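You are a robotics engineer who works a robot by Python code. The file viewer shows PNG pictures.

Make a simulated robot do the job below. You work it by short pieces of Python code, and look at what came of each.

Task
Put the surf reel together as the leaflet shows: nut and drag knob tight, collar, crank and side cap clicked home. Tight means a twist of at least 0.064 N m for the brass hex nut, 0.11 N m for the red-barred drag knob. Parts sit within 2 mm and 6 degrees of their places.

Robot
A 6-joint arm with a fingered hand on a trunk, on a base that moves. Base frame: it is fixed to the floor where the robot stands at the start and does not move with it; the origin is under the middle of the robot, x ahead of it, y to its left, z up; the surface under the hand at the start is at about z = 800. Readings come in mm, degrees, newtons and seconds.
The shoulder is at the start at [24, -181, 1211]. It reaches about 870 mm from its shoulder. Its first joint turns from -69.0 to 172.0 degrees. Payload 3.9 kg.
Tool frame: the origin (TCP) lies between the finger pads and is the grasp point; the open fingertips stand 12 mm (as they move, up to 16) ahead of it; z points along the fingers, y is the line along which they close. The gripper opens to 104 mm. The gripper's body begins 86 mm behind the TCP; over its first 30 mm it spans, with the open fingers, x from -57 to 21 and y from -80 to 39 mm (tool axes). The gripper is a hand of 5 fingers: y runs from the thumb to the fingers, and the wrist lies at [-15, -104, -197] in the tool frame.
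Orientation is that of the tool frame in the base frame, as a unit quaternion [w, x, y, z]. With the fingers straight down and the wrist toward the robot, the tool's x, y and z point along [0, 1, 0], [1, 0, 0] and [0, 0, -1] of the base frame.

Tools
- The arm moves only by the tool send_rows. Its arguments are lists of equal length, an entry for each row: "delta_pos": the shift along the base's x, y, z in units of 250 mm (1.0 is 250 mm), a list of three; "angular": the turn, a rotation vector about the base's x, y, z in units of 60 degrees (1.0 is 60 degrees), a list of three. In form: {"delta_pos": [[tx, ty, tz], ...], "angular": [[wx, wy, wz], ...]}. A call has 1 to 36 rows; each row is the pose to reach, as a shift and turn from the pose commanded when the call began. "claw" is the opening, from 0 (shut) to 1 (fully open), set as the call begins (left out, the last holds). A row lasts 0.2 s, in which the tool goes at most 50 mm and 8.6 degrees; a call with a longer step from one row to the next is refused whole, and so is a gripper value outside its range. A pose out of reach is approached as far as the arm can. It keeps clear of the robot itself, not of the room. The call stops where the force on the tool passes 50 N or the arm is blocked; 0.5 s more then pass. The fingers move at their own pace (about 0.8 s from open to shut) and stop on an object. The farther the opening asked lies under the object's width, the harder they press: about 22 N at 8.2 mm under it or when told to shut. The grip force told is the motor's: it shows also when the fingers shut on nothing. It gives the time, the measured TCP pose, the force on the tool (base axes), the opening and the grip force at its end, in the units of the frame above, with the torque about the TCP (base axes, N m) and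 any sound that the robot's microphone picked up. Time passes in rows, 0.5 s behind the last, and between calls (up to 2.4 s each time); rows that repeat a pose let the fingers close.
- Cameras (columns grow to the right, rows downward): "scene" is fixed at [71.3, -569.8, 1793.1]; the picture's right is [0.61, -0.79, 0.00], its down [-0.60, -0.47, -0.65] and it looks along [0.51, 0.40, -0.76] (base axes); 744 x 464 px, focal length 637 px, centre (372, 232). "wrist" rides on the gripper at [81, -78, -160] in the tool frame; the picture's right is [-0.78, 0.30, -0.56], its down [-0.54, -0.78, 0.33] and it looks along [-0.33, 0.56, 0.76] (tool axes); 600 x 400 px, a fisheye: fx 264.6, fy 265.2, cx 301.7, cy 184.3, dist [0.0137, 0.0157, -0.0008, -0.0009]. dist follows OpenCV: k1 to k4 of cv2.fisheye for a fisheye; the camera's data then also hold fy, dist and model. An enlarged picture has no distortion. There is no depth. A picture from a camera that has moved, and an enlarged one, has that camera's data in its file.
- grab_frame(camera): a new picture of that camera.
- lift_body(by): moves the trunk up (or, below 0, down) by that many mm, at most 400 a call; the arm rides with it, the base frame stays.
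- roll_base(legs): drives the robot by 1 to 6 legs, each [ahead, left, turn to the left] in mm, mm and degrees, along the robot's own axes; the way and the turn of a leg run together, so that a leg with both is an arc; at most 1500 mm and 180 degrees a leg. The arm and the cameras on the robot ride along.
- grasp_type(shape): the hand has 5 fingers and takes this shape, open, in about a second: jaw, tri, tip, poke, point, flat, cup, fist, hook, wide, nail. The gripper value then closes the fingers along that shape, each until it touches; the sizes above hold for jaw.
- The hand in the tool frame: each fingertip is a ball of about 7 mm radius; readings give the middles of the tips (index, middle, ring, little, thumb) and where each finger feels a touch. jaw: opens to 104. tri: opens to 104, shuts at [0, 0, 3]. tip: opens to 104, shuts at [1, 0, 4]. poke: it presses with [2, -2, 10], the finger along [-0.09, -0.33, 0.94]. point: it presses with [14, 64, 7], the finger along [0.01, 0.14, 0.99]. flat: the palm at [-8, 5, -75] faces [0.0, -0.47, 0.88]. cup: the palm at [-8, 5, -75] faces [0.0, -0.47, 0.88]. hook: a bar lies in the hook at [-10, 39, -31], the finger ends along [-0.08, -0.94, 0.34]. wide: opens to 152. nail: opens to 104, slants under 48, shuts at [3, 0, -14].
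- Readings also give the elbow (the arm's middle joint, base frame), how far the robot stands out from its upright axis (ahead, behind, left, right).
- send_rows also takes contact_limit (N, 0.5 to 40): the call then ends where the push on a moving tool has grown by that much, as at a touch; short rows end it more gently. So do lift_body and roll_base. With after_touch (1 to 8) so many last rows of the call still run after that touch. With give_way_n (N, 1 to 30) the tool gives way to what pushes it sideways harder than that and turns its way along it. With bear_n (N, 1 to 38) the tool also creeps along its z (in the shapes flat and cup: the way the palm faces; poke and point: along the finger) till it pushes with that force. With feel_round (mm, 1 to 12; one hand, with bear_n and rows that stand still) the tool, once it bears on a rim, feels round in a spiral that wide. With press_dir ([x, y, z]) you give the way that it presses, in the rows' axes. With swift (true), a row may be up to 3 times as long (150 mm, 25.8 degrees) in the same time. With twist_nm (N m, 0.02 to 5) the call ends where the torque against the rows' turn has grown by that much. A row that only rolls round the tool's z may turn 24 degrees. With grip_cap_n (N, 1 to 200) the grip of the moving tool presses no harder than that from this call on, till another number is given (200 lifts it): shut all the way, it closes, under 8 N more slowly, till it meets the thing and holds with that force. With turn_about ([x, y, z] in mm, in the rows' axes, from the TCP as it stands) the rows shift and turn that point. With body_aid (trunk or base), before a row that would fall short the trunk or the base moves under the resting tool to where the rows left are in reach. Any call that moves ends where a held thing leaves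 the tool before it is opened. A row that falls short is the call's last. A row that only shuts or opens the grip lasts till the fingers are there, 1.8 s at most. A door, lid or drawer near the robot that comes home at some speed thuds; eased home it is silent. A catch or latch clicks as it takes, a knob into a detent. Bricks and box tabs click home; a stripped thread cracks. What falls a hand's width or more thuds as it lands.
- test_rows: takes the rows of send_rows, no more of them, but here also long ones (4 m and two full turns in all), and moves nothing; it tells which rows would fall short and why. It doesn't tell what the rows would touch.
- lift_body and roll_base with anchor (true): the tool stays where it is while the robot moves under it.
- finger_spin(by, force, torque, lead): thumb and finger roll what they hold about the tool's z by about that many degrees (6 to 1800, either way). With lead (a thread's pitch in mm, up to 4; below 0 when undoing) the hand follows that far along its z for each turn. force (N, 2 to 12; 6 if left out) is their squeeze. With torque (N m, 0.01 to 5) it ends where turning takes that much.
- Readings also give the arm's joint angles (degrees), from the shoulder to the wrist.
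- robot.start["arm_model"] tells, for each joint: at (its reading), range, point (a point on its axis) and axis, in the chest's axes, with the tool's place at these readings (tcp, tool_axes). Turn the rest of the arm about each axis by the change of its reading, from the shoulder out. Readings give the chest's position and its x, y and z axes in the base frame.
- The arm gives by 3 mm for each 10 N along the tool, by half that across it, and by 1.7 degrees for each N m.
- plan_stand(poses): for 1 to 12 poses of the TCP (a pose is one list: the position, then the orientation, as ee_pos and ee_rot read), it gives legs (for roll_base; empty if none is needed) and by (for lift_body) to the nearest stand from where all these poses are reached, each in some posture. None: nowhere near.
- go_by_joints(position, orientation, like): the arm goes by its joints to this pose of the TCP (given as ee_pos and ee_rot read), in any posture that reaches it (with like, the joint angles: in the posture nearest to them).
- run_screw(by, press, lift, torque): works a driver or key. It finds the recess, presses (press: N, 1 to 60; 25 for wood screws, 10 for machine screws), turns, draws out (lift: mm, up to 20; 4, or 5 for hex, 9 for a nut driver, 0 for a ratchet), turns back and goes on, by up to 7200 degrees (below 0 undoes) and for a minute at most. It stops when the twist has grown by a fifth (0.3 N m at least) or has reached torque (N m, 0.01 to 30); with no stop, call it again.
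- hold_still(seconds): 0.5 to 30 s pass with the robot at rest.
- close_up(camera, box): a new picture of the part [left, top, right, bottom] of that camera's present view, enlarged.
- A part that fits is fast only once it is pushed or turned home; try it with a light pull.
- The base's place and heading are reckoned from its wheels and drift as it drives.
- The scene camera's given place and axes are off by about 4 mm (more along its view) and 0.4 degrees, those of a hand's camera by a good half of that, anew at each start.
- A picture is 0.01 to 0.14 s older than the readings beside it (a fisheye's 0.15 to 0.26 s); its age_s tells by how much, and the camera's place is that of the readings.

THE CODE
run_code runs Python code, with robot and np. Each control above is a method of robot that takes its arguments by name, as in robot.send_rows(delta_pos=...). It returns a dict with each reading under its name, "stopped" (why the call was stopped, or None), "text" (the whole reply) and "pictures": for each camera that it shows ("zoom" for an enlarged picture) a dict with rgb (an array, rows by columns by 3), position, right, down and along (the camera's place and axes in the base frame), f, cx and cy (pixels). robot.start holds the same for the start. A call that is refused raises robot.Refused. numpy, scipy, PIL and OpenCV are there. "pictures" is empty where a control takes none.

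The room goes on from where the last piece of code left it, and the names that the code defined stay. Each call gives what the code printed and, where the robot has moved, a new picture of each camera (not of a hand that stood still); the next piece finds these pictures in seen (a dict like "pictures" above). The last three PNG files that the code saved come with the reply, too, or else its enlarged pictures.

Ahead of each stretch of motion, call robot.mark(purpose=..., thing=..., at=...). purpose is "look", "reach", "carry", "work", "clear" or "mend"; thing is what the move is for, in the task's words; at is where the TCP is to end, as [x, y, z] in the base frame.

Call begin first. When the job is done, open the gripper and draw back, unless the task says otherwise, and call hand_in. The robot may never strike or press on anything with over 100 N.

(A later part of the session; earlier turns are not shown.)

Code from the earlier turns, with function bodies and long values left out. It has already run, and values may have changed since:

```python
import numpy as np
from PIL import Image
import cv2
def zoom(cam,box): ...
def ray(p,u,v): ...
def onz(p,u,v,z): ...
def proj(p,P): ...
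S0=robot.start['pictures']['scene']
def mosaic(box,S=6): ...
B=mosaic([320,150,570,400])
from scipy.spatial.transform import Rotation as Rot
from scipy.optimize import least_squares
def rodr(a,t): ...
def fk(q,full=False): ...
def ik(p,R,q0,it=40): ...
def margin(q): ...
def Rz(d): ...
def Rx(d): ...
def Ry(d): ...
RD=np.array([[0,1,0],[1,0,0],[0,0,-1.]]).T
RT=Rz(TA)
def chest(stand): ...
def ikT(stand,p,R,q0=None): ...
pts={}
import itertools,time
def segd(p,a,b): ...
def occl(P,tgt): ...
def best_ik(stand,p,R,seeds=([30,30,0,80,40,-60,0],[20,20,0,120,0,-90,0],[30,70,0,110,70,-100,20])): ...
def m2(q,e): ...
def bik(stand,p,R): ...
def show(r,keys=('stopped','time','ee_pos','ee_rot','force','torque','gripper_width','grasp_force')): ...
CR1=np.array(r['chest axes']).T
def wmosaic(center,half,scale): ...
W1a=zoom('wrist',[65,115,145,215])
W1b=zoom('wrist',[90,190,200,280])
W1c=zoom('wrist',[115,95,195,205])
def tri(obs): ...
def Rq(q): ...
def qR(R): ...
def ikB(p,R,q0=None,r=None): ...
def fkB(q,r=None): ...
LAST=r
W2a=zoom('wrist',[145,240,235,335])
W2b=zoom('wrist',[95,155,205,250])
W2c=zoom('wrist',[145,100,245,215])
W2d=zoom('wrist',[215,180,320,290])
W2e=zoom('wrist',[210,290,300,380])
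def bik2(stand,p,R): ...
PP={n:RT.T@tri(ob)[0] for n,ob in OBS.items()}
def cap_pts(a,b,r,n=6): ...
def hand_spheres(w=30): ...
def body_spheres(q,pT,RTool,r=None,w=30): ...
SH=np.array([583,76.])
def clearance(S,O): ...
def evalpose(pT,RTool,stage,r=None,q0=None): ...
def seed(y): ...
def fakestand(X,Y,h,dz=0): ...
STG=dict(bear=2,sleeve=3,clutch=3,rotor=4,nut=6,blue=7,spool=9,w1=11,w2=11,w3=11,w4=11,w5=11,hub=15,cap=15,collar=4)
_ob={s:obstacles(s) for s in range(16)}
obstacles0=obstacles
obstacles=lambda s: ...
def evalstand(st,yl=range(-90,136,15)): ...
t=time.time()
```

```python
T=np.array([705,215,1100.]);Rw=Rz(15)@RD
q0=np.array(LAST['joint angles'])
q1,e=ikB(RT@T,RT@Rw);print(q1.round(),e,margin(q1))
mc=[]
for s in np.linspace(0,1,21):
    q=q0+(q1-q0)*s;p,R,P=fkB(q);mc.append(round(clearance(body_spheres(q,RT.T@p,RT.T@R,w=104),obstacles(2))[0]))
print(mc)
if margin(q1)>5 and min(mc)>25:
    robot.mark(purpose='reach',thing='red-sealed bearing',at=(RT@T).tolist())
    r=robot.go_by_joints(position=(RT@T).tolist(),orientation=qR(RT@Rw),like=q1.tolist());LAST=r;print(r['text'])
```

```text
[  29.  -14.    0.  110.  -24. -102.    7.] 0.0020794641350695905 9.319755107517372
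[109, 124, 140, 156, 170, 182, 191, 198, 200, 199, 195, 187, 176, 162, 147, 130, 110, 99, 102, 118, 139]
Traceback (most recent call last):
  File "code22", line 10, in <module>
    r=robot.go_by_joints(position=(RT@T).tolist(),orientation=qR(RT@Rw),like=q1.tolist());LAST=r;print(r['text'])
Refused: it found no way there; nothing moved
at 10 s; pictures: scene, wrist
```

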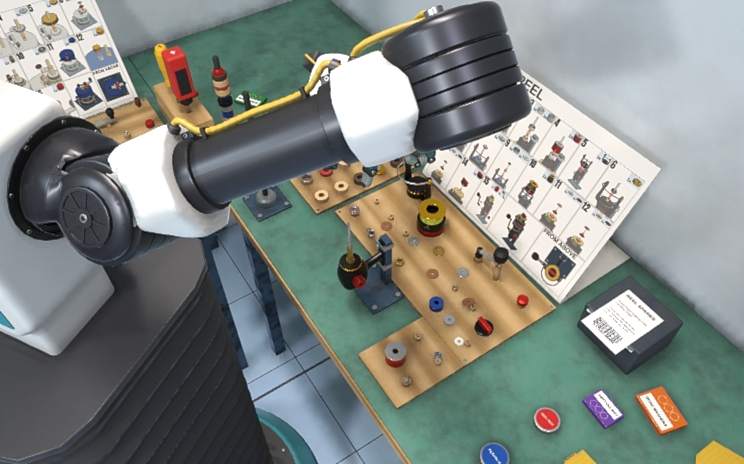

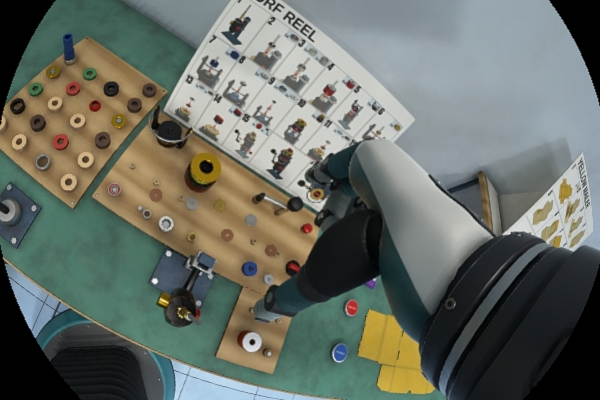

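```python
cands=[]
p0=RT.T@np.array(LAST['ee_pos'])
for X,Y,Z,yaw in itertools.product([700,730,760],[100,140,180,215],[1080,1110],[0,15,30]):
    T=np.array([X,Y,Z],float);Rw=Rz(yaw)@RD
    q1,e=ikB(RT@T,RT@Rw)
    if e>1 or margin(q1)<5: continue
    P=np.array([RT.T@fkB(q0+(q1-q0)*s)[0] for s in np.linspace(0,1,15)])
    dev=max(segd(p,p0,T) for p in P); dev2=max(np.linalg.norm(p-(p0+(T-p0)*s)) for p,s in zip(P,np.linspace(0,1,15)))
    cands.append((round(dev),round(dev2),X,Y,Z,yaw,round(margin(q1)),round(min(T[2],p0[2])-P[:,2].min()),q1.round().tolist()))
cands.sort()
for c in cands[::3]:print(c)
```

```text
(94, 105, 700, 100, 1080, 30, 12, 0, [14.0, 22.0, 0.0, 129.0, 19.0, -103.0, 16.0])
(113, 116, 730, 100, 1080, 30, 15, 0, [17.0, 24.0, 0.0, 123.0, 21.0, -100.0, 14.0])
(127, 165, 700, 180, 1080, 30, 10, 6, [23.0, -2.0, 0.0, 118.0, -3.0, -105.0, 1.0])
(131, 146, 730, 140, 1080, 30, 12, 1, [22.0, 12.0, 0.0, 118.0, 10.0, -103.0, 7.0])
(134, 167, 700, 180, 1110, 30, 5, 11, [27.0, -2.0, 0.0, 119.0, -4.0, -110.0, 0.0])
(139, 188, 700, 215, 1080, 30, 13, 13, [26.0, -9.0, 0.0, 113.0, -10.0, -102.0, -2.0])
(145, 191, 700, 215, 1110, 30, 8, 19, [30.0, -9.0, 0.0, 114.0, -11.0, -107.0, -2.0])
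(146, 174, 730, 180, 1080, 30, 13, 6, [26.0, 2.0, 0.0, 113.0, 1.0, -102.0, 3.0])
(151, 175, 730, 180, 1110, 30, 8, 10, [30.0, 2.0, 0.0, 114.0, 1.0, -107.0, 2.0])
(154, 201, 700, 215, 1080, 15, 9, 15, [26.0, -14.0, 0.0, 110.0, -25.0, -99.0, 7.0])
(156, 165, 730, 140, 1110, 15, 6, 4, [28.0, 4.0, 0.0, 117.0, -6.0, -109.0, 13.0])
(161, 204, 700, 215, 1110, 15, 8, 20, [30.0, -15.0, 0.0, 111.0, -26.0, -104.0, 6.0])
(163, 199, 730, 215, 1110, 30, 10, 18, [33.0, -5.0, 0.0, 109.0, -6.0, -105.0, 0.0])
(167, 169, 760, 100, 1110, 0, 7, 0, [28.0, 10.0, 0.0, 112.0, -9.0, -108.0, 25.0])
(170, 182, 730, 140, 1080, 0, 11, 2, [25.0, -2.0, 0.0, 112.0, -21.0, -104.0, 21.0])
(172, 174, 760, 140, 1110, 15, 9, 4, [30.0, 7.0, 0.0, 111.0, -3.0, -106.0, 14.0])
(178, 208, 760, 215, 1080, 30, 17, 10, [32.0, -1.0, 0.0, 103.0, -2.0, -98.0, 2.0])
(182, 198, 760, 180, 1080, 15, 16, 6, [30.0, -0.0, 0.0, 105.0, -11.0, -99.0, 12.0])
(188, 192, 760, 140, 1080, 0, 13, 2, [28.0, 2.0, 0.0, 106.0, -17.0, -102.0, 23.0])
(193, 194, 760, 140, 1110, 0, 9, 5, [32.0, 2.0, 0.0, 107.0, -18.0, -106.0, 22.0])
(198, 222, 760, 215, 1110, 15, 14, 17, [36.0, -6.0, 0.0, 101.0, -16.0, -101.0, 11.0])
(212, 240, 760, 215, 1080, 0, 13, 14, [34.0, -10.0, 0.0, 96.0, -29.0, -96.0, 24.0])
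at 10 s; pictures: none, as the robot has not moved
```

```python
T=np.array([700,180,1080.]);Rw=Rz(30)@RD
q1,e=ikB(RT@T,RT@Rw)
print([round(clearance(body_spheres(q0+(q1-q0)*s,RT.T@fkB(q0+(q1-q0)*s)[0],RT.T@fkB(q0+(q1-q0)*s)[1],w=104),obstacles(2))[0]) for s in np.linspace(0,1,15)])
robot.mark(purpose='reach',thing='red-sealed bearing',at=(RT@T).tolist())
r=robot.go_by_joints(position=(RT@T).tolist(),orientation=qR(RT@Rw),like=q1.tolist());LAST=r;print(r['text'])
```

```text
[109, 127, 144, 159, 170, 177, 178, 174, 164, 149, 131, 112, 98, 95, 108]
time: 15.7
ee_pos: [720.4, -58.2, 1079.9]
ee_rot: [-0.001, 0.638, 0.77, 0.001]
force: [-0.8, 0.4, 0.2]
torque: [0.03, 0.02, 0.03]
gripper_width: 104.2
grasp_force: 0.0
shape: tip
fingertips: [[-0.5, 58.8, 2.8], [-9.4, -2.5, -46.8], [-25.4, -7.2, -54.8], [-35.4, -7.2, -61.4], [0.5, -59.5, 1.6]]
joint angles: [23.7, -2.7, 0.0, 118.5, -4.3, -105.1, 0.2]
elbow: [403.4, -73.2, 1057.8]
trunk travel left (down, up): [-451.0, 6.0]
robot x, y, heading: [197.3, 50.6, 13.3]
stands out: [551.0, 301.0, 284.0, 288.0]
chest position: [170.1, 38.9, 1347.9]
chest axes: [[0.9731, 0.2304, -0.0011], [-0.2304, 0.9731, 0.0019], [0.0016, -0.0016, 1.0]]
at 16 s; pictures: scene, wrist
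```

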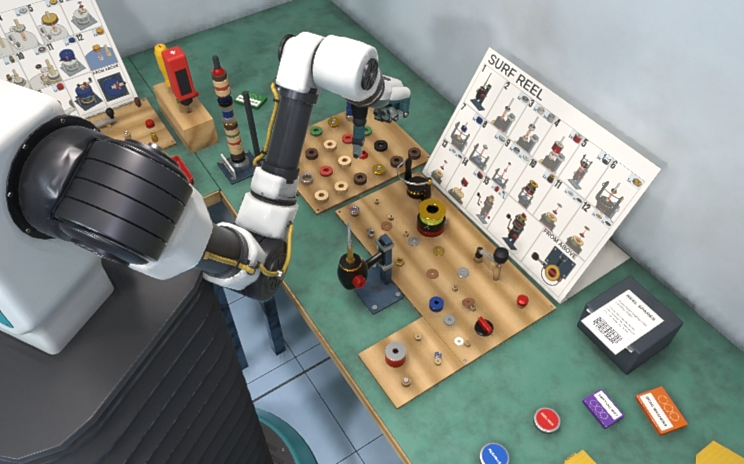

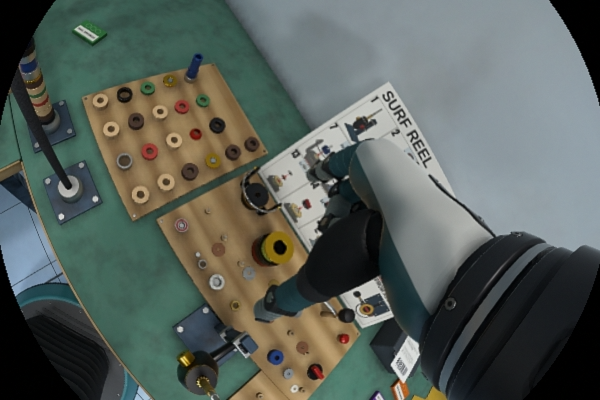

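```python
from scipy.ndimage import map_coordinates, gaussian_filter
def snap(P,half=25,cam='wrist',base=None):
    base=base or robot.grab_frame(camera=cam)['pictures'][cam]
    P=np.array(P,float);uv=proj(base,P)[0];d=np.linalg.norm(P-base['position'])
    h=max(half*base['f']/d,14 if cam=='wrist' else 30)
    Wd,Hd=(600,400) if cam=='wrist' else (744,464)
    box=[max(0,uv[0]-h),max(0,uv[1]-h),min(Wd,uv[0]+h),min(Hd,uv[1]+h)]
    return zoom(cam,box)
def topview(p,C,half=20,res=0.1,A=None):
    A=RT if A is None else A
    n=int(2*half/res);g=(np.arange(n)-n/2+.5)*res
    U,V=np.meshgrid(g,g)
    P=np.array(C,float)+(-V.ravel())[:,None]*A[:,0]+(-U.ravel())[:,None]*A[:,1]
    uv=proj(p,P).astype(np.float32)-0.5
    return cv2.remap(p['rgb'],uv[:,0].reshape(n,n),uv[:,1].reshape(n,n),cv2.INTER_CUBIC)
def sheet(ims,cols=4,labels=None,name='s.png',size=None):
    if size: ims=[cv2.resize(i,(size,int(size*i.shape[0]/i.shape[1])),interpolation=cv2.INTER_AREA) for i in ims]
    h=max(i.shape[0] for i in ims);w=max(i.shape[1] for i in ims);rows=(len(ims)+cols-1)//cols
    out=np.zeros((h*rows,w*min(cols,len(ims)),3),np.uint8)
    for k,i in enumerate(ims):
        i=i.copy()
        if labels: cv2.putText(i,str(labels[k]),(5,18),cv2.FONT_HERSHEY_SIMPLEX,0.55,(255,255,0),1,cv2.LINE_AA)
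        out[k//cols*h:k//cols*h+i.shape[0],k%cols*w:k%cols*w+i.shape[1]]=i
    Image.fromarray(out).save(name)
V3=[zoom('wrist',b) for b in ([165,200,265,300],[170,295,270,395],[225,160,305,275],[260,325,335,400],[170,335,235,400])]
sheet([v['rgb'] for v in V3],3,name='w3.png')
print([ (v['f'],v['rgb'].shape) for v in V3])
A1=mosaic([270,20,430,175],S=6); Image.fromarray(A1['rgb']).save('a1.png')
```

```text
[(1289.1, (600, 600, 3)), (904.6, (600, 600, 3)), (1303.7, (600, 600, 3)), (1303.7, (600, 600, 3)), (1197.5, (600, 600, 3))]
at 16 s; pictures: w3.png, a1.png
```

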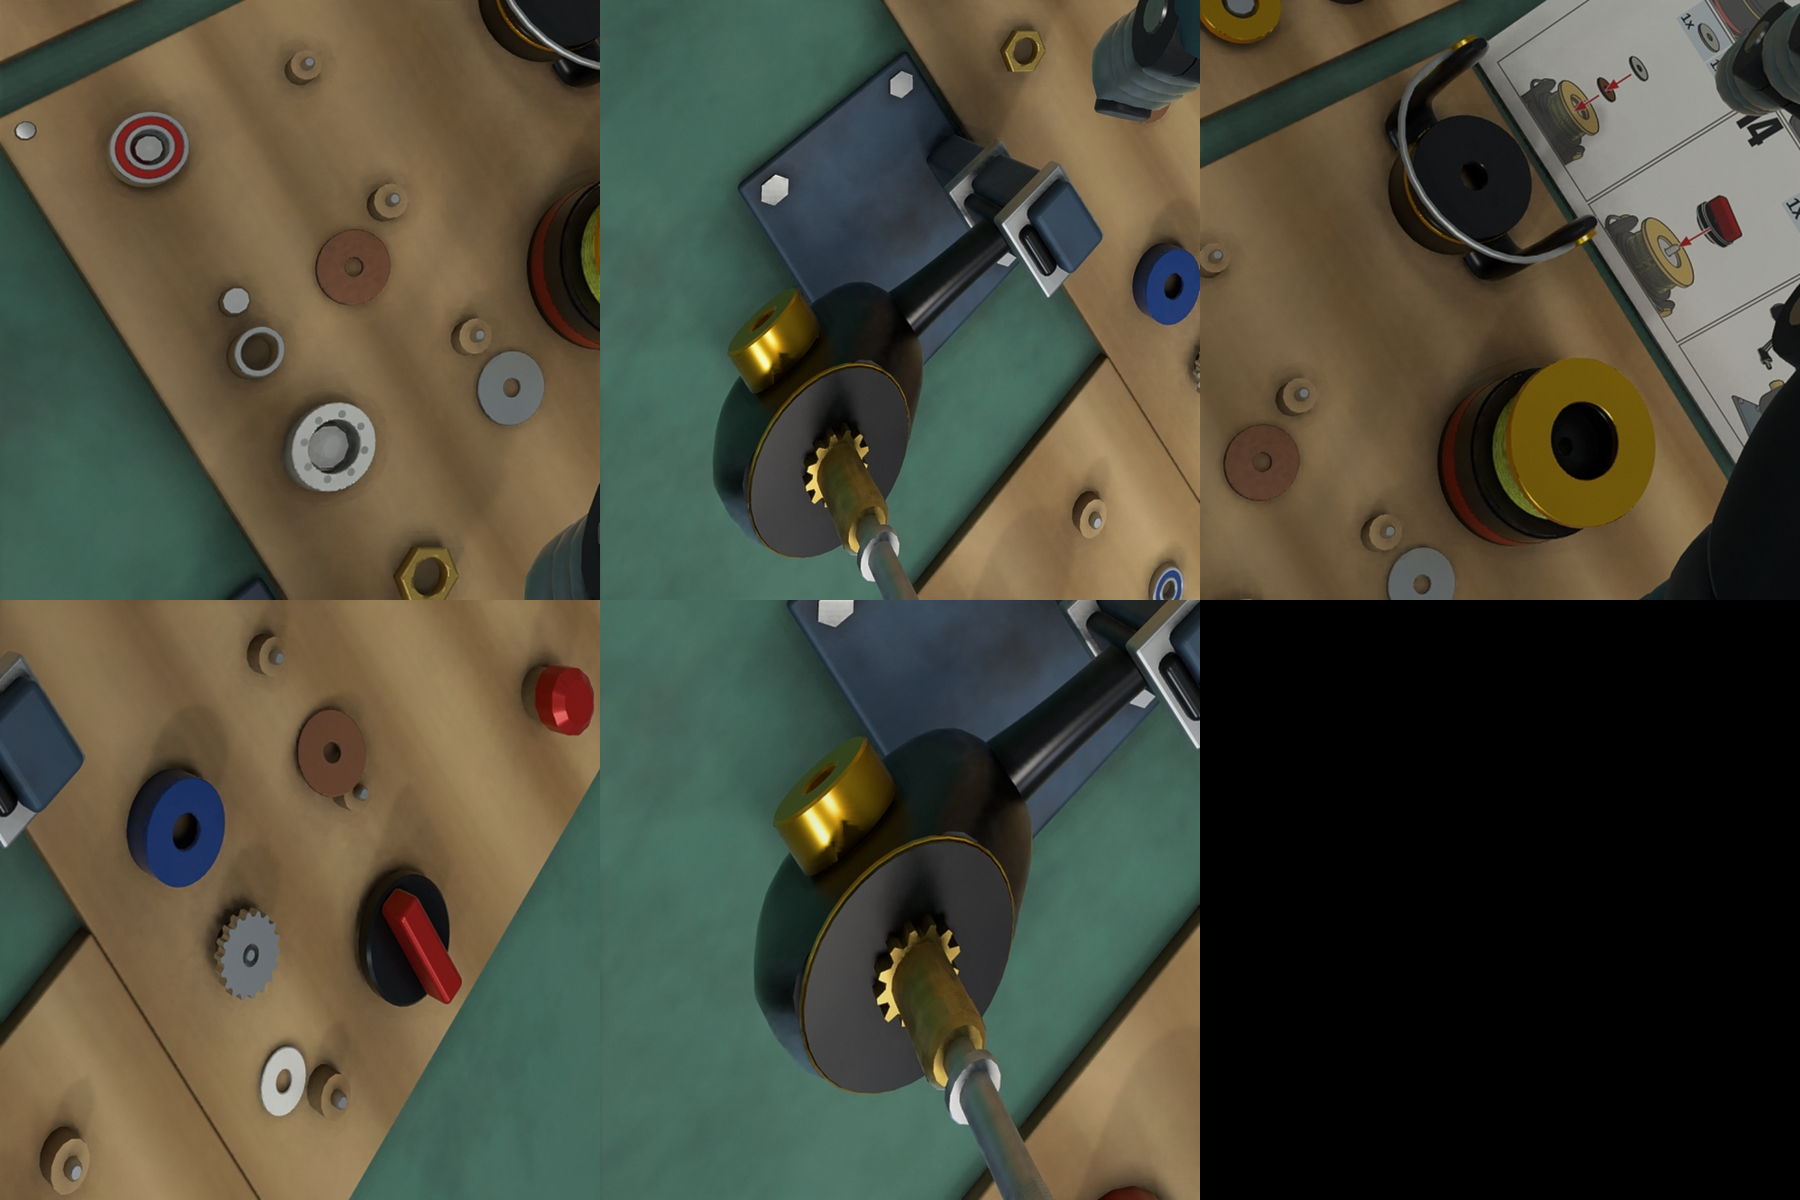

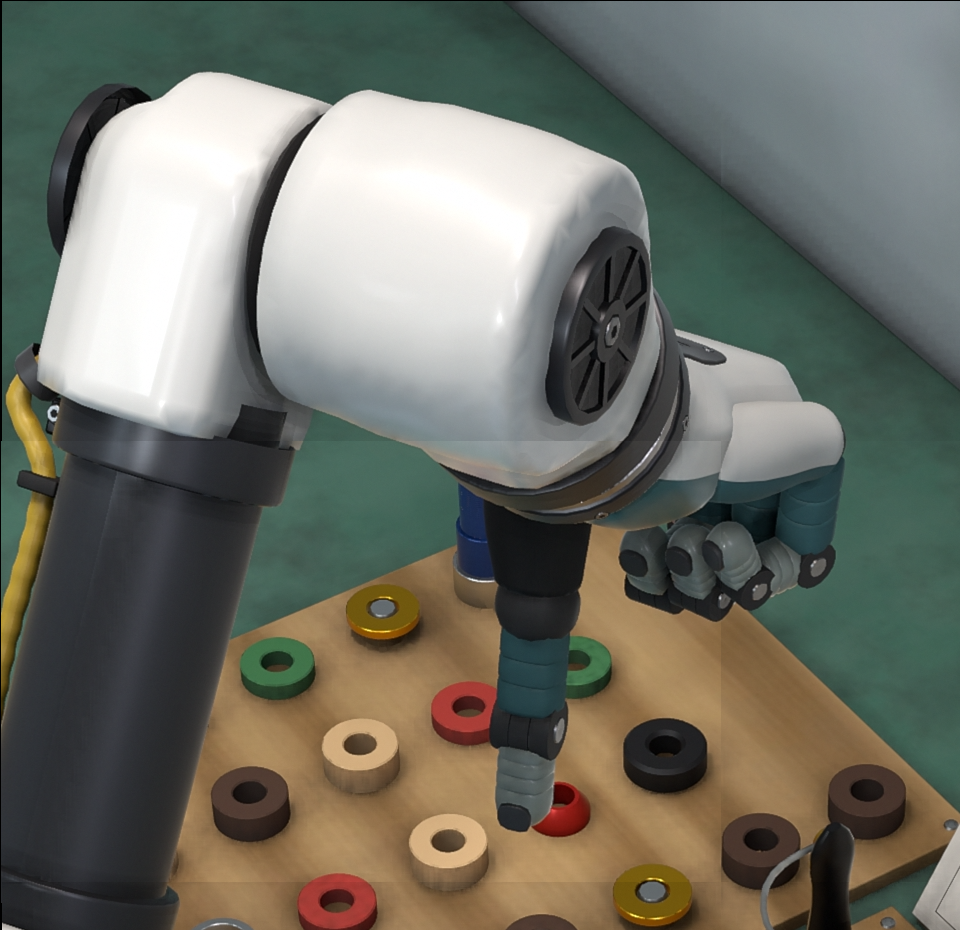

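```python
def hand_spheres(w=30):
    S=[]
    S+=cap_pts((-15,-104,-197),(-15,-58,-135),42,4)
    S+=cap_pts((81,-78,-160),(10,-70,-150),16,3)+[np.array([85,-85,-170,25.])]
    for x in (-38,2): S+=cap_pts((x,-35,-110),(x,20,-75),21,4)
    S+=cap_pts((-36,-7,-58),(-10,-3,-47),9,3)+cap_pts((-43,22,-42),(-10,26,-32),10,3)
    S+=cap_pts((0,-45,-90),(0,-w/2-18,-40),14,3)+cap_pts((3,35,-65),(2,w/2+22,-30),10,3)
    return np.array(S)
def body_spheres(q,pT,RTool,r=None,w=30):
    r=r or LAST
    c=np.array(r['chest position']);C=np.array(r['chest axes']).T
    _,_,P,A=fk(q,True);P=(RT.T@((C@P.T).T+c).T).T;A=(RT.T@C@A.T).T
    H=hand_spheres(w);H=np.c_[(RTool@H[:,:3].T).T+pT,H[:,3]]
    fe=P[3]+A[3]*((P[4]-P[3])@A[3]);sd=(fe-P[4])/np.linalg.norm(fe-P[4])
    L=cap_pts(P[1],P[2],45,5)+[np.r_[P[2],65]]+cap_pts(P[2],P[3],48,3)+cap_pts(P[3],fe,40,10)+cap_pts(fe+sd*5,P[4]-sd*15,46,4)
    return np.vstack([H,np.array(L)])
def fitcircle(p,C,rad,tol=1.2,n=72,A=None,iters=3,mask=None,sign=0):
    # circle in the plane through C; returns centre, radius, rms, inlier share
    A=RT if A is None else A
    C=np.array(C,float);im=gaussian_filter(p['rgb'].astype(float),(0.7,0.7,0))
    th=np.linspace(0,2*np.pi,n,endpoint=False)
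    if mask is not None: th=th[mask(np.degrees(th))]
    D=np.cos(th)[:,None]*A[:,0]+np.sin(th)[:,None]*A[:,1]
    for it in range(iters):
        t=tol if it==0 else max(0.45,tol/2**it)
        rs=rad+np.arange(-t,t+1e-6,0.04)
        P=C+D[:,None,:]*rs[None,:,None];uv=proj(p,P.reshape(-1,3))-0.5
        val=np.stack([map_coordinates(im[...,k],[uv[:,1],uv[:,0]],order=1,mode='nearest') for k in range(3)],1).reshape(len(th),-1,3)
        dv=np.gradient(gaussian_filter(val,(0,2,0)),axis=1)
        g=np.linalg.norm(dv,axis=2) if sign==0 else sign*dv.sum(2)
        k=g.argmax(1);ok=(k>0)&(k<len(rs)-1);rr=rs[k];w=np.minimum(g.max(1)/np.median(g.max(1)),1.5)*ok
        xy=np.c_[np.cos(th),np.sin(th)]*rr[:,None]
        f=lambda x:(np.linalg.norm(xy-x[:2],axis=1)-x[2])*w
        s=least_squares(f,[0,0,rad],loss='cauchy',f_scale=0.1)
        C=C+s.x[0]*A[:,0]+s.x[1]*A[:,1];rad=s.x[2]
    e=np.abs(np.linalg.norm(xy-s.x[:2],axis=1)-rad);inl=(e<0.2)&ok
    return C,rad,float(np.sqrt(np.mean(e[inl]**2))) if inl.any() else 9,float(inl.mean())
ims=[];lab=[]
for n,vs in dict(bear=(W1a,W2b,V3[0]),sleeve=(W1a,W2b,V3[0]),clutch=(W1a,W2b,V3[0]),nut=(W1a,W2b,V3[1]),w1=(W1a,W2b,V3[0]),w2=(W1a,W2b,V3[0])).items():
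    for k,v in enumerate(vs): ims.append(topview(v,RT@PP[n],15,0.1));lab.append(n+str(k))
sheet(ims,6,lab)
```

```text
at 16 s; pictures: s.png
```

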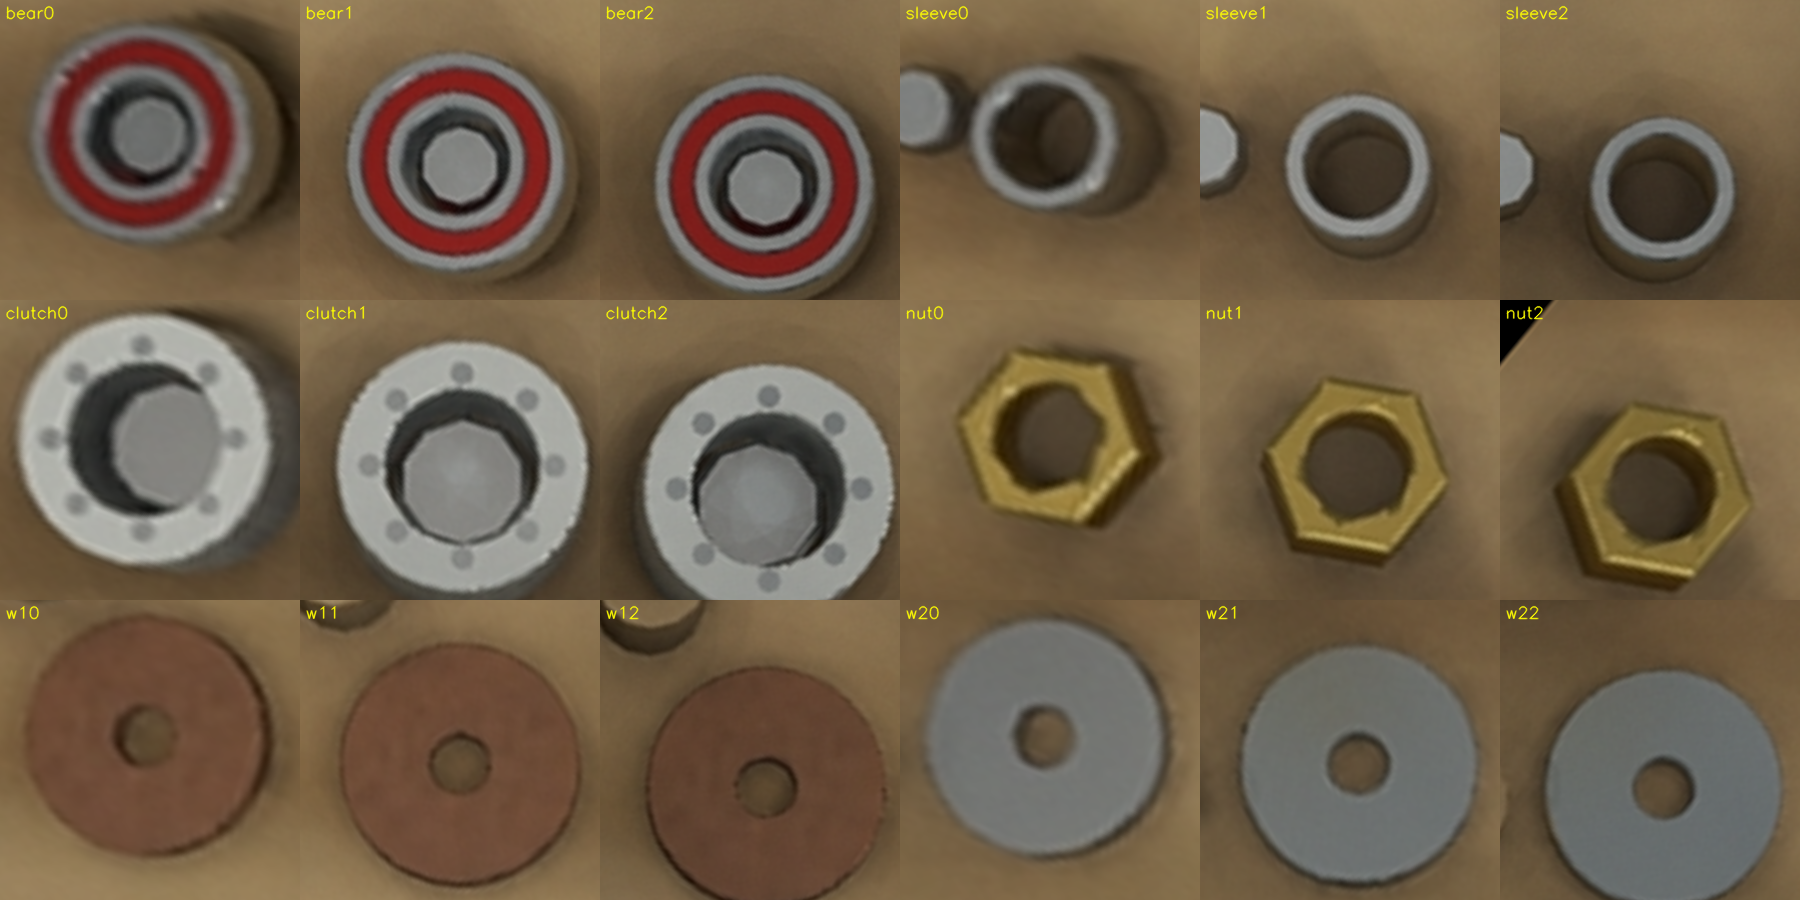

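```python
MOUNT=np.zeros(6); SCN=np.zeros(6)
def adj(p,x):
    q=dict(p);Rc=np.array([p['right'],p['down'],p['along']]).T
    u,_,vt=np.linalg.svd(Rc);Rc=u@vt
    q['position']=np.array(p['position'])+Rc@x[:3];R2=Rc@Rot.from_rotvec(np.radians(x[3:6])).as_matrix()
    q['right'],q['down'],q['along']=R2.T;return q
def isscene(p): return np.linalg.norm(np.array(p['position'])-S0['position'])<1
def cal(p): return adj(p,SCN if isscene(p) else MOUNT)
def hough(p,C,radii,search=5,A=None):
    A=RT if A is None else A
    res=0.15;half=max(radii)+search+2
    im=topview(p,C,half,res,A).astype(np.float32);im=cv2.GaussianBlur(im,(0,0),1.2)
    gx=cv2.Sobel(im,cv2.CV_32F,1,0);gy=cv2.Sobel(im,cv2.CV_32F,0,1);n=im.shape[0]
    m=int(search/res);c=(n-1)/2;o=np.arange(-m,m+1);sc=np.zeros((len(o),len(o)))
    for rad in radii:
        for th in np.linspace(0,2*np.pi,48,endpoint=False):
            g=np.sqrt(np.linalg.norm(gx*np.cos(th)+gy*np.sin(th),axis=2))
            x=int(round(c+rad/res*np.cos(th)));y=int(round(c+rad/res*np.sin(th)))
            sc+=g[y-m:y+m+1,x-m:x+m+1]
    i,j=np.unravel_index(sc.argmax(),sc.shape)
    return np.array(C)-o[i]*res*A[:,0]-o[j]*res*A[:,1]
FE=dict(bear=(8.5+.9,6.7),sleeve=(5.5,7),clutch=(7.7,12.5),w1=(12,3.1),w2=(12,3.1),w3=(12,3.1),w4=(12,3.1),w5=(12,3.1),spool=(12.7,27.5),blue=(4.7,14),collar=(5.4,19),white=(8.5,3.1),rotor=(5.4,22))
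PW={n:RT@p for n,p in PP.items()}
OB=[]
def inview(p,C,m):
    uv=proj(p,np.array(C)+np.array([[m,0,0],[-m,0,0],[0,m,0],[0,-m,0]]));h,w=p['rgb'].shape[:2]
    return (uv>2).all() and (uv[:,0]<w-2).all() and (uv[:,1]<h-2).all()
def observe(n,p,vid,C=None,search=5,add=True,tol=0.7):
    pc=cal(p);C=PW[n] if C is None else C
    C1=hough(pc,C,FE[n],search);C2,rad,rms,inl=fitcircle(pc,C1,FE[n][0],tol)
    u,v=proj(pc,C2)[0]
    if add and inl>0.6: OB.append((n,vid,p,u,v,rad*1.0,np.linalg.norm(C2-pc['position'])))
    return C2,rad,rms,inl
ims=[];lab=[]
def drawfit(p,C0,C,rads,half=15,res=0.1,A=None):
    A=RT if A is None else A
    im=topview(p,C0,half,res,A);n=im.shape[0];d=A.T@(C-C0)
    for rad in np.atleast_1d(rads):
        for th in np.linspace(0,2*np.pi,24,endpoint=False):
            x=n/2-.5-(d[1]+rad*np.sin(th))/res;y=n/2-.5-(d[0]+rad*np.cos(th))/res
            cv2.circle(im,(int(round(x*16)),int(round(y*16))),14,(0,255,0),-1,cv2.LINE_AA,4)
    return im
for n in FE:
    for vid,ps in dict(v1=(W1a,W1b,W1c),v2=(W2a,W2b,W2c,W2d,W2e),v3=V3,sc=(B,)).items():
        C0=PW[n] if vid!='sc' else RT@(pts[n])
        if vid=='sc' and n=='clutch':continue
        ps=[p for p in ps if inview(p,C0,max(FE[n]))]
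        if not ps:continue
        p=max(ps,key=lambda p:p['f'])
        C,rad,rms,inl=observe(n,p,vid,C0)
        hf=max(FE[n])+3
        ims.append(drawfit(p,C,C,rad,hf,hf/90));lab.append('%s %s %.1f %.2f'%(n,vid,rad,inl))
sheet(ims,10,lab)
```

```text
at 16 s; pictures: s.png
```

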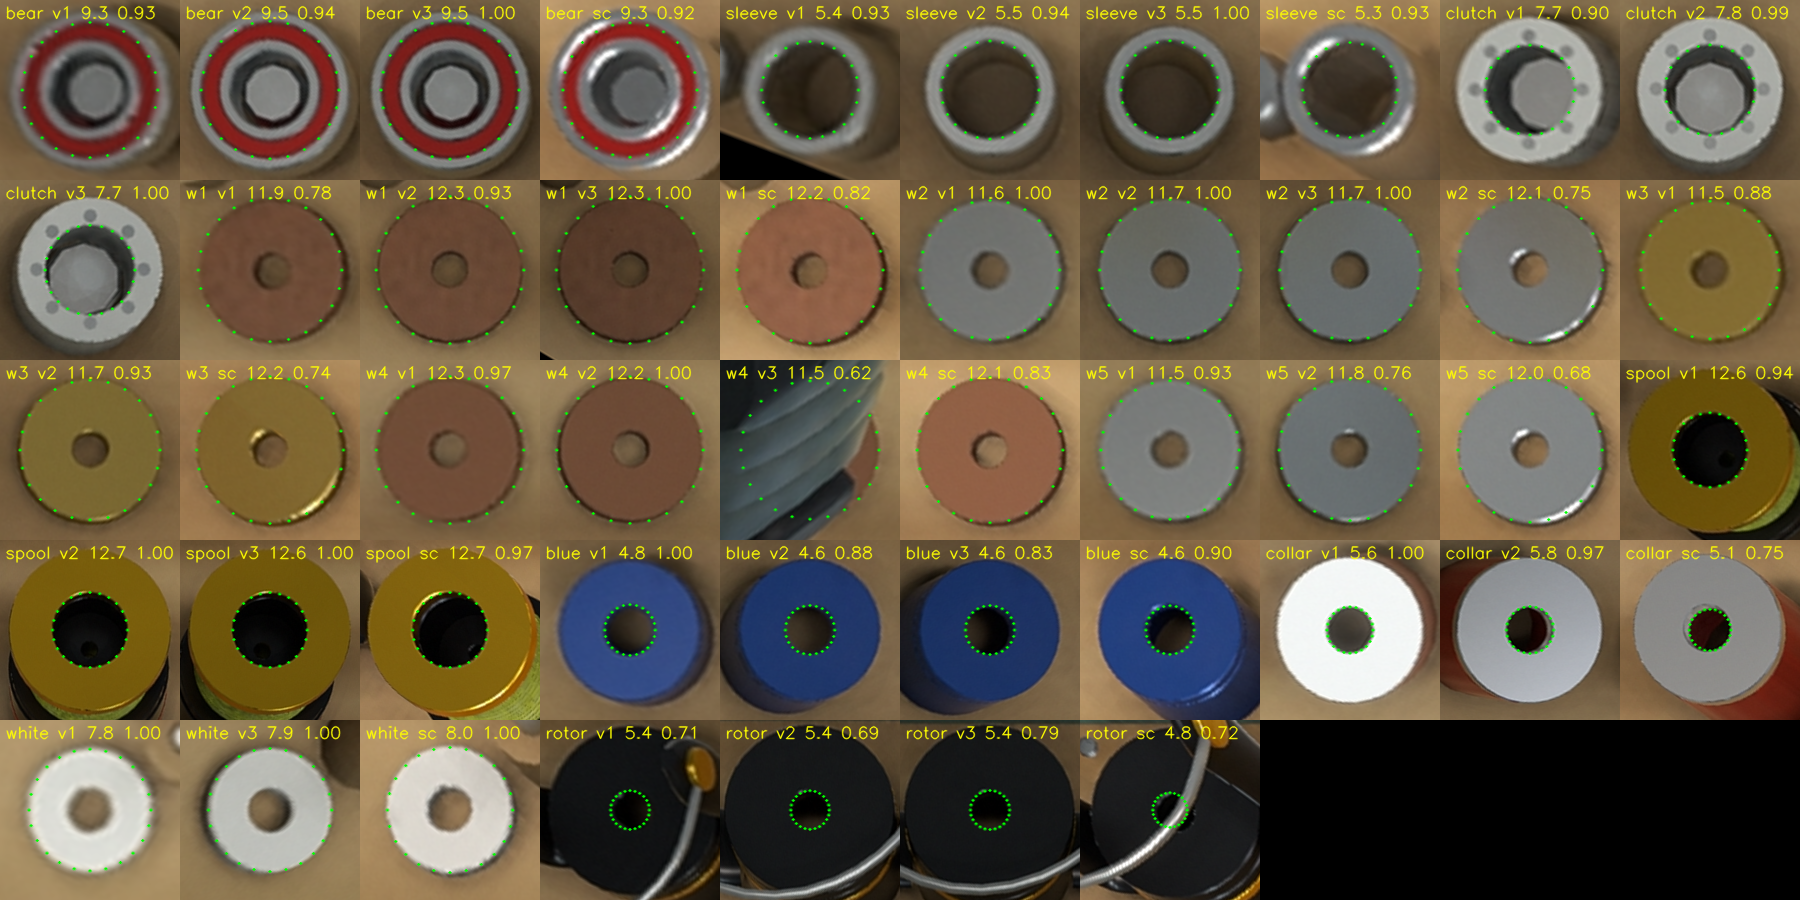

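```python
OB=[o for o in OB if (o[0],o[1]) not in (('w4','v3'),('rotor','sc'),('collar','sc'))]
def addobs(n,vid,p,u,v): OB.append((n,vid,p,u,v,0,0))
addobs('shaft','v1',W1a,88.5,346.5);addobs('shaft','v2',W2a,373.5,458.5);addobs('shaft','sc',B,170.5,438.5)
ZPRIOR={}
def BA(sp=0.25,sr=0.06,verbose=True):
    global MOUNT,SCN,VD
    names=sorted({o[0] for o in OB});vids=sorted({o[1] for o in OB if o[1]!='sc'})
    x0=np.r_[MOUNT,SCN,np.zeros(6*len(vids)),np.concatenate([PW[n] for n in names])]
    def unpack(x): return x[:6],x[6:12],{v:x[12+6*i:18+6*i] for i,v in enumerate(vids)},{n:x[12+6*len(vids)+3*i:15+6*len(vids)+3*i] for i,n in enumerate(names)}
    def f(x,det=False):
        m,s,vd,P=unpack(x);R=[];cache={}
        for n,vid,p,u,v,*_ in OB:
            if id(p) not in cache: cache[id(p)]=adj(p,s if vid=='sc' else m+vd[vid])
            pc=cache[id(p)];d=np.linalg.norm(P[n]-pc['position'])
            e=(proj(pc,P[n])[0]-[u,v])*d/p['f']*(np.dot(P[n]-pc['position'],pc['along'])/d)**1.5
            R.append(e/(1 if det else 0.1+d/5000))
        if det:return R
        R=list(np.concatenate(R))+list(m[:3]/2.5)+list(m[3:]/0.25)+list(s[:3]/25)+list(s[3:]/1.0)
        for v in vd.values():R+=list(v[:3]/sp)+list(v[3:]/sr)
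        for n,(z,sg) in ZPRIOR.items():R.append((P[n][2]-z)/sg)
        return np.array(R)
    s=least_squares(f,x0,loss='soft_l1',f_scale=2)
    MOUNT,SCN,VD,P=unpack(s.x);PW.update(P)
    if verbose:
        cov=np.linalg.inv(s.jac.T@s.jac);sd=np.sqrt(np.diag(cov))
        print('mount',MOUNT.round(2),'+-',sd[:6].round(2));print('scene',SCN.round(2))
        for v in vids:print(v,VD[v].round(2))
        E=f(s.x,True)
        for i,n in enumerate(names):print(n,(RT.T@P[n]).round(1),sd[12+6*len(vids)+3*i:15+6*len(vids)+3*i].round(1),[round(float(np.linalg.norm(e)),2) for e,o in zip(E,OB) if o[0]==n])
BA()
```

```text
code28:15: RuntimeWarning: invalid value encountered in scalar power
  e=(proj(pc,P[n])[0]-[u,v])*d/p['f']*(np.dot(P[n]-pc['position'],pc['along'])/d)**1.5
mount [ 1.48 -0.46  1.29  0.08 -0.24 -0.44] +- [1.87 1.46 2.21 0.18 0.12 0.14]
scene [ 6.23 -1.97  2.95 -0.46 -0.89  0.18]
v1 [-0.03  0.   -0.05 -0.   -0.03 -0.01]
v2 [ 0.    0.04  0.02 -0.03 -0.01 -0.01]
v3 [ 0.04 -0.05  0.04  0.04  0.02  0.  ]
bear [694.5 250.7 821.1] [1.3 1.2 3.1] [0.05, 0.04, 0.03, 0.04]
blue [699.6 -25.3 820.8] [1.5 1.2 2.8] [0.11, 0.03, 0.05, 0.1]
clutch [695.4 144.7 818. ] [1.3 1.1 2.9] [0.04, 0.02, 0.03]
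collar [576.9 -73.2 835. ] [1.5 1.3 2.8] [0.04, 0.03]
rotor [839.  231.7 832. ] [1.5 1.2 3. ] [0.24, 0.08, 0.07]
shaft [ 581.9   74.1 1020.2] [1.2 1.2 2.7] [0.07, 0.03, 0.02]
sleeve [691.6 181.2 818.2] [1.3 1.1 2.9] [0.05, 0.01, 0.02, 0.05]
spool [805.5 136.5 860.4] [1.4 1.1 2.9] [0.13, 0.05, 0.03, 0.02]
w1 [730.6 186.4 809.2] [1.4 1.2 3. ] [0.22, 0.07, 0.05, 0.18]
w2 [753.9 122.9 808.9] [1.4 1.1 2.9] [0.03, 0.06, 0.03, 0.16]
w3 [780.6  76.2 808.7] [1.5 1.1 2.9] [0.08, 0.04, 0.01]
w4 [737.6  38.1 808.7] [1.5 1.1 2.9] [0.2, 0.05, 0.22]
w5 [788.5   8.4 809. ] [1.5 1.1 2.9] [0.11, 0.06, 0.07]
white [ 689.1 -106.7  809.2] [1.6 1.2 2.8] [0.09, 0.02, 0.1]
at 16 s; pictures: none, as the robot has not moved
```

```python
from scipy.spatial.transform import Slerp
from scipy.ndimage import gaussian_filter1d
STAGE=2
def cur():
    return RT.T@np.array(LAST['ee_pos']), RT.T@Rq(LAST['ee_rot'])
def W(p,R): return (np.array(p,float),R)
def yawR(y,beta=0): return Ry(-beta)@Rz(y)@RD
def plan(wps,v=40,w=7,blend=12,ease=2.0,start=None):
    P=[start or cur()]+list(wps)
    L=[max(np.linalg.norm(b[0]-a[0]),np.degrees(Rot.from_matrix(b[1]@a[1].T).magnitude())*v/w,1e-3) for a,b in zip(P[:-1],P[1:])]
    S=np.r_[0,np.cumsum(L)];n=400;s=np.linspace(0,S[-1],n)
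    pos=np.stack([np.interp(s,S,[p[0][k] for p in P]) for k in range(3)],1)
    q=Slerp(S,Rot.from_matrix([p[1] for p in P]))(s).as_quat()
    for i in range(1,n):
        if q[i]@q[i-1]<0:q[i]*=-1
    X=np.c_[pos,q]
    if len(P)>2 and blend>0:
        Xe=np.vstack([2*X[0]-X[:0:-1],X,2*X[-1]-X[-2::-1]])
        X=gaussian_filter1d(Xe,min(blend/S[-1]*n,n/4),axis=0)[n-1:2*n-1]
    N=int(np.ceil(S[-1]/v+ease)) if S[-1]>6 else 1+(S[-1]>2)
    t=np.linspace(0,N,N*20+1);e=min(max(ease,1e-3),N/2);vel=np.minimum(1,np.minimum(t,N-t)/e);u=np.cumsum(vel);u=(u/u[-1])[20::20]
    Y=np.stack([np.interp(u,np.linspace(0,1,n),X[:,k]) for k in range(7)],1)
    return [(y[:3],Rot.from_quat(y[3:]).as_matrix()) for y in Y]
def rows_of(poses):
    p0,R0=cur()
    return dict(delta_pos=[(RT@(p-p0)/250).tolist() for p,R in poses],angular=[(RT@Rot.from_matrix(R@R0.T).as_rotvec(degrees=True)/60).tolist() for p,R in poses])
def check(poses,w=30,q=None,stage=None,r=None,det=False):
    q=np.array(LAST['joint angles'],float) if q is None else q;out=[]
    for p,R in poses:
        q2,e=ikB(RT@p,RT@R,q,r);c=clearance(body_spheres(q2,p,R,r,w=w),obstacles(STAGE if stage is None else stage))
        out.append((margin(q2) if e<1 else -99,c[0],np.abs(q2-q).max(),c[1:],q2));q=q2
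        if det:print(p.round(),round(out[-1][0]),round(c[0]),c[1:],q.round())
    m=min(o[0] for o in out);c=min(out,key=lambda o:o[1]);j=max(o[2] for o in out)
    print('check: rows',len(poses),'margin %.0f clearance %.0f %s step %.0f'%(m,c[1],c[3],j),'q',q.round())
    return m,c[1],j
def brief(r):
    p,R=cur();t=np.array(r['fingertips'])
    print('t',r['time'],'stop:',r['stopped'],'| T',p.round(1),'yaw %.1f tilt'%np.degrees(np.arctan2(R[1,1],R[0,1])),np.degrees(R[:2,2]).round(1),'F',(RT.T@np.array(r['force'])).round(1),'M',r['torque'],'w',r['gripper_width'],'g',r['grasp_force'],'idx',t[0],'thb',t[4])
    known={'stopped','text','time','ee_pos','ee_rot','force','torque','gripper_width','grasp_force','shape','fingertips','joint angles','elbow','trunk travel left (down, up)','robot x, y, heading','stands out','chest position','chest axes','pictures'}
    for k in r:
        if k not in known: print('   ',k,':',r[k])
TIPS=[]
def done(r):
    global LAST
    LAST=r;brief(r);TIPS.append((r['shape'],r['gripper_width'],r['grasp_force'],np.array(r['fingertips'])));return r
def send(poses,width=None,**kw):
    if width is not None: kw['claw']=float(np.clip(width/104,0,1))
    return done(robot.send_rows(**rows_of(poses),**kw))
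def go(wps,width=None,v=40,w=7,blend=12,ease=2.0,minc=5,minm=1,hold=0,**kw):
    ps=plan(wps,v,w,blend,ease);ps+= [ps[-1]]*hold
    m,c,j=check(ps,w=width if width is not None else LAST['gripper_width'])
    if m<minm or c<minc or j>25: raise Exception('path check failed')
    return send(ps,width,**kw)
def mark(purpose,thing,at): robot.mark(purpose=purpose,thing=thing,at=(RT@np.array(at,float)).round(1).tolist())
def TP(n): return RT.T@PW[n]
_ob={s:obstacles0(s) for s in range(16)}
for y in (-15,0,15,30):
    m,c,q,cc=evalpose(TP('bear'),yawR(y),2);print(y,round(m),cc)
b=TP('bear');R=yawR(10)
mark('reach','red-sealed bearing',b)
r=go([W(b+[0,-5,130],R),W(b+[0,0,32],R)],width=36)
```

```text
-15 7 (np.float64(32.16136744585498), 'rod', 47)
0 8 (np.float64(40.21192337214593), 'rod', 7)
15 10 (np.float64(51.11975014981806), 'rod', 7)
30 13 (np.float64(52.86500847968769), 'shaft', 50)
check: rows 9 margin 6 clearance 45 ('rod', 7) step 7 q [ 13. -14.   0.  81. -31. -60.  29.]
t 16.7 stop: None | T [ 698.2  204.4 1035.5] yaw 22.9 tilt [0. 0.] F [-0.5 -0.5 -0.2] M [0.01, -0.03, 0.0] w 55.7 g 0.2 idx [ 0.  31.7  3.7] thb [ -0.1 -38.    2.9]
    out of reach, approached as far as the arm can : row 3 (row 3: the arm would meet the robot's body; short by 19.0 mm and 3.0 degrees)
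    joints allow a turn about the tool's z of : [0.0, -90.0]
at 17 s; pictures: scene, wrist
```

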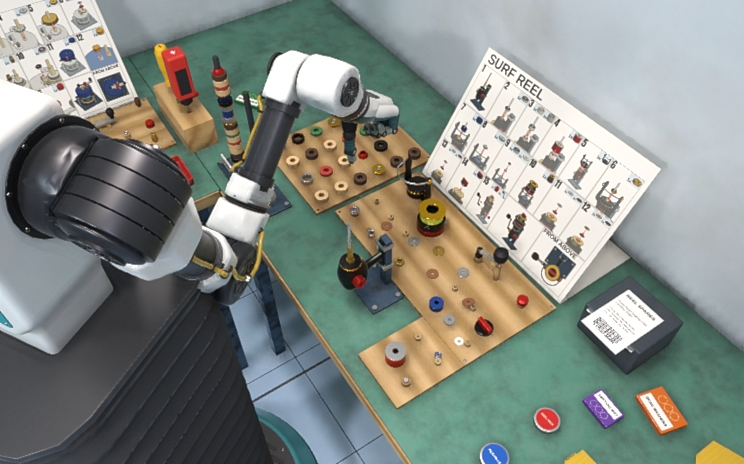

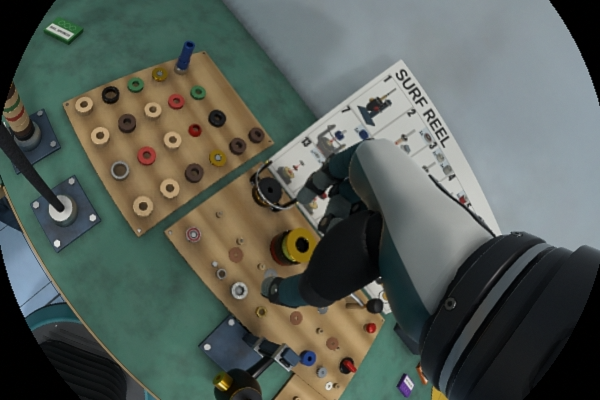

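```python
print(LAST['joint angles'],LAST['elbow'],LAST['chest position'])
import re
def test(poses):
    t=robot.test_rows(**rows_of(poses))['text'].split('\n')
    return t[0]
def probe(q1,q4):
    q0=np.array(LAST['joint angles']);qa=np.array([q1,25,0,q4,-10,-80,0.]);qb=qa.copy();qb[1]=-23
    qs=[q0+(qa-q0)*s for s in np.linspace(0,1,9)[1:]]+[qa+(qb-qa)*s for s in np.linspace(0,1,25)[1:]]
    ps=[(RT.T@fkB(q)[0],RT.T@fkB(q)[1]) for q in qs]
    t=test(ps);m=re.search(r'row (\d+)',t)
    return (round(qs[int(m.group(1))-1][1]),t[t.find('('):][:70]) if m else t
for q1 in (-10,0,10,20,30,40,50,60):
    print(q1,probe(q1,80),probe(q1,120))
```

```text
[19.8, -10.1, 0.0, 112.0, -15.5, -94.4, 3.3] [370.5, -38.2, 1050.0] [169.9, 39.4, 1347.9]
-10 (-1, "(row 21: the arm would meet the robot's body; short by 22.0 mm and 2.0") (1, "(row 20: the arm would meet the robot's body; short by 5.0 mm and 1.0 ")
0 (-1, "(row 21: the arm would meet the robot's body; short by 14.0 mm and 1.0") (-1, "(row 21: the arm would meet the robot's body; short by 11.0 mm and 2.0")
10 (-11, "(row 26: the arm would meet the robot's body; short by 19.0 mm and 2.0") (-11, "(row 26: the arm would meet the robot's body; short by 16.0 mm and 2.0")
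20 (-11, "(row 26: the arm would meet the robot's body; short by 16.0 mm and 2.0") (-11, "(row 26: the arm would meet the robot's body; short by 14.0 mm and 2.0")
30 (-13, "(row 27: the arm would meet the robot's body; short by 4.0 mm and 0.0 ") (-13, "(row 27: the arm would meet the robot's body; short by 6.0 mm and 1.0 ")
40 (-17, "(row 29: the arm would meet the robot's body; short by 16.0 mm and 1.0") (-17, "(row 29: the arm would meet the robot's body; short by 13.0 mm and 2.0")
50 (-19, "(row 30: the arm would meet the robot's body; short by 9.0 mm and 1.0 ") (-19, "(row 30: the arm would meet the robot's body; short by 9.0 mm and 1.0 ")
60 (-21, "(row 31: the arm would meet the robot's body; short by 8.0 mm and 1.0 ") (-21, "(row 31: the arm would meet the robot's body; short by 9.0 mm and 1.0 ")
at 17 s; pictures: scene, wrist
```

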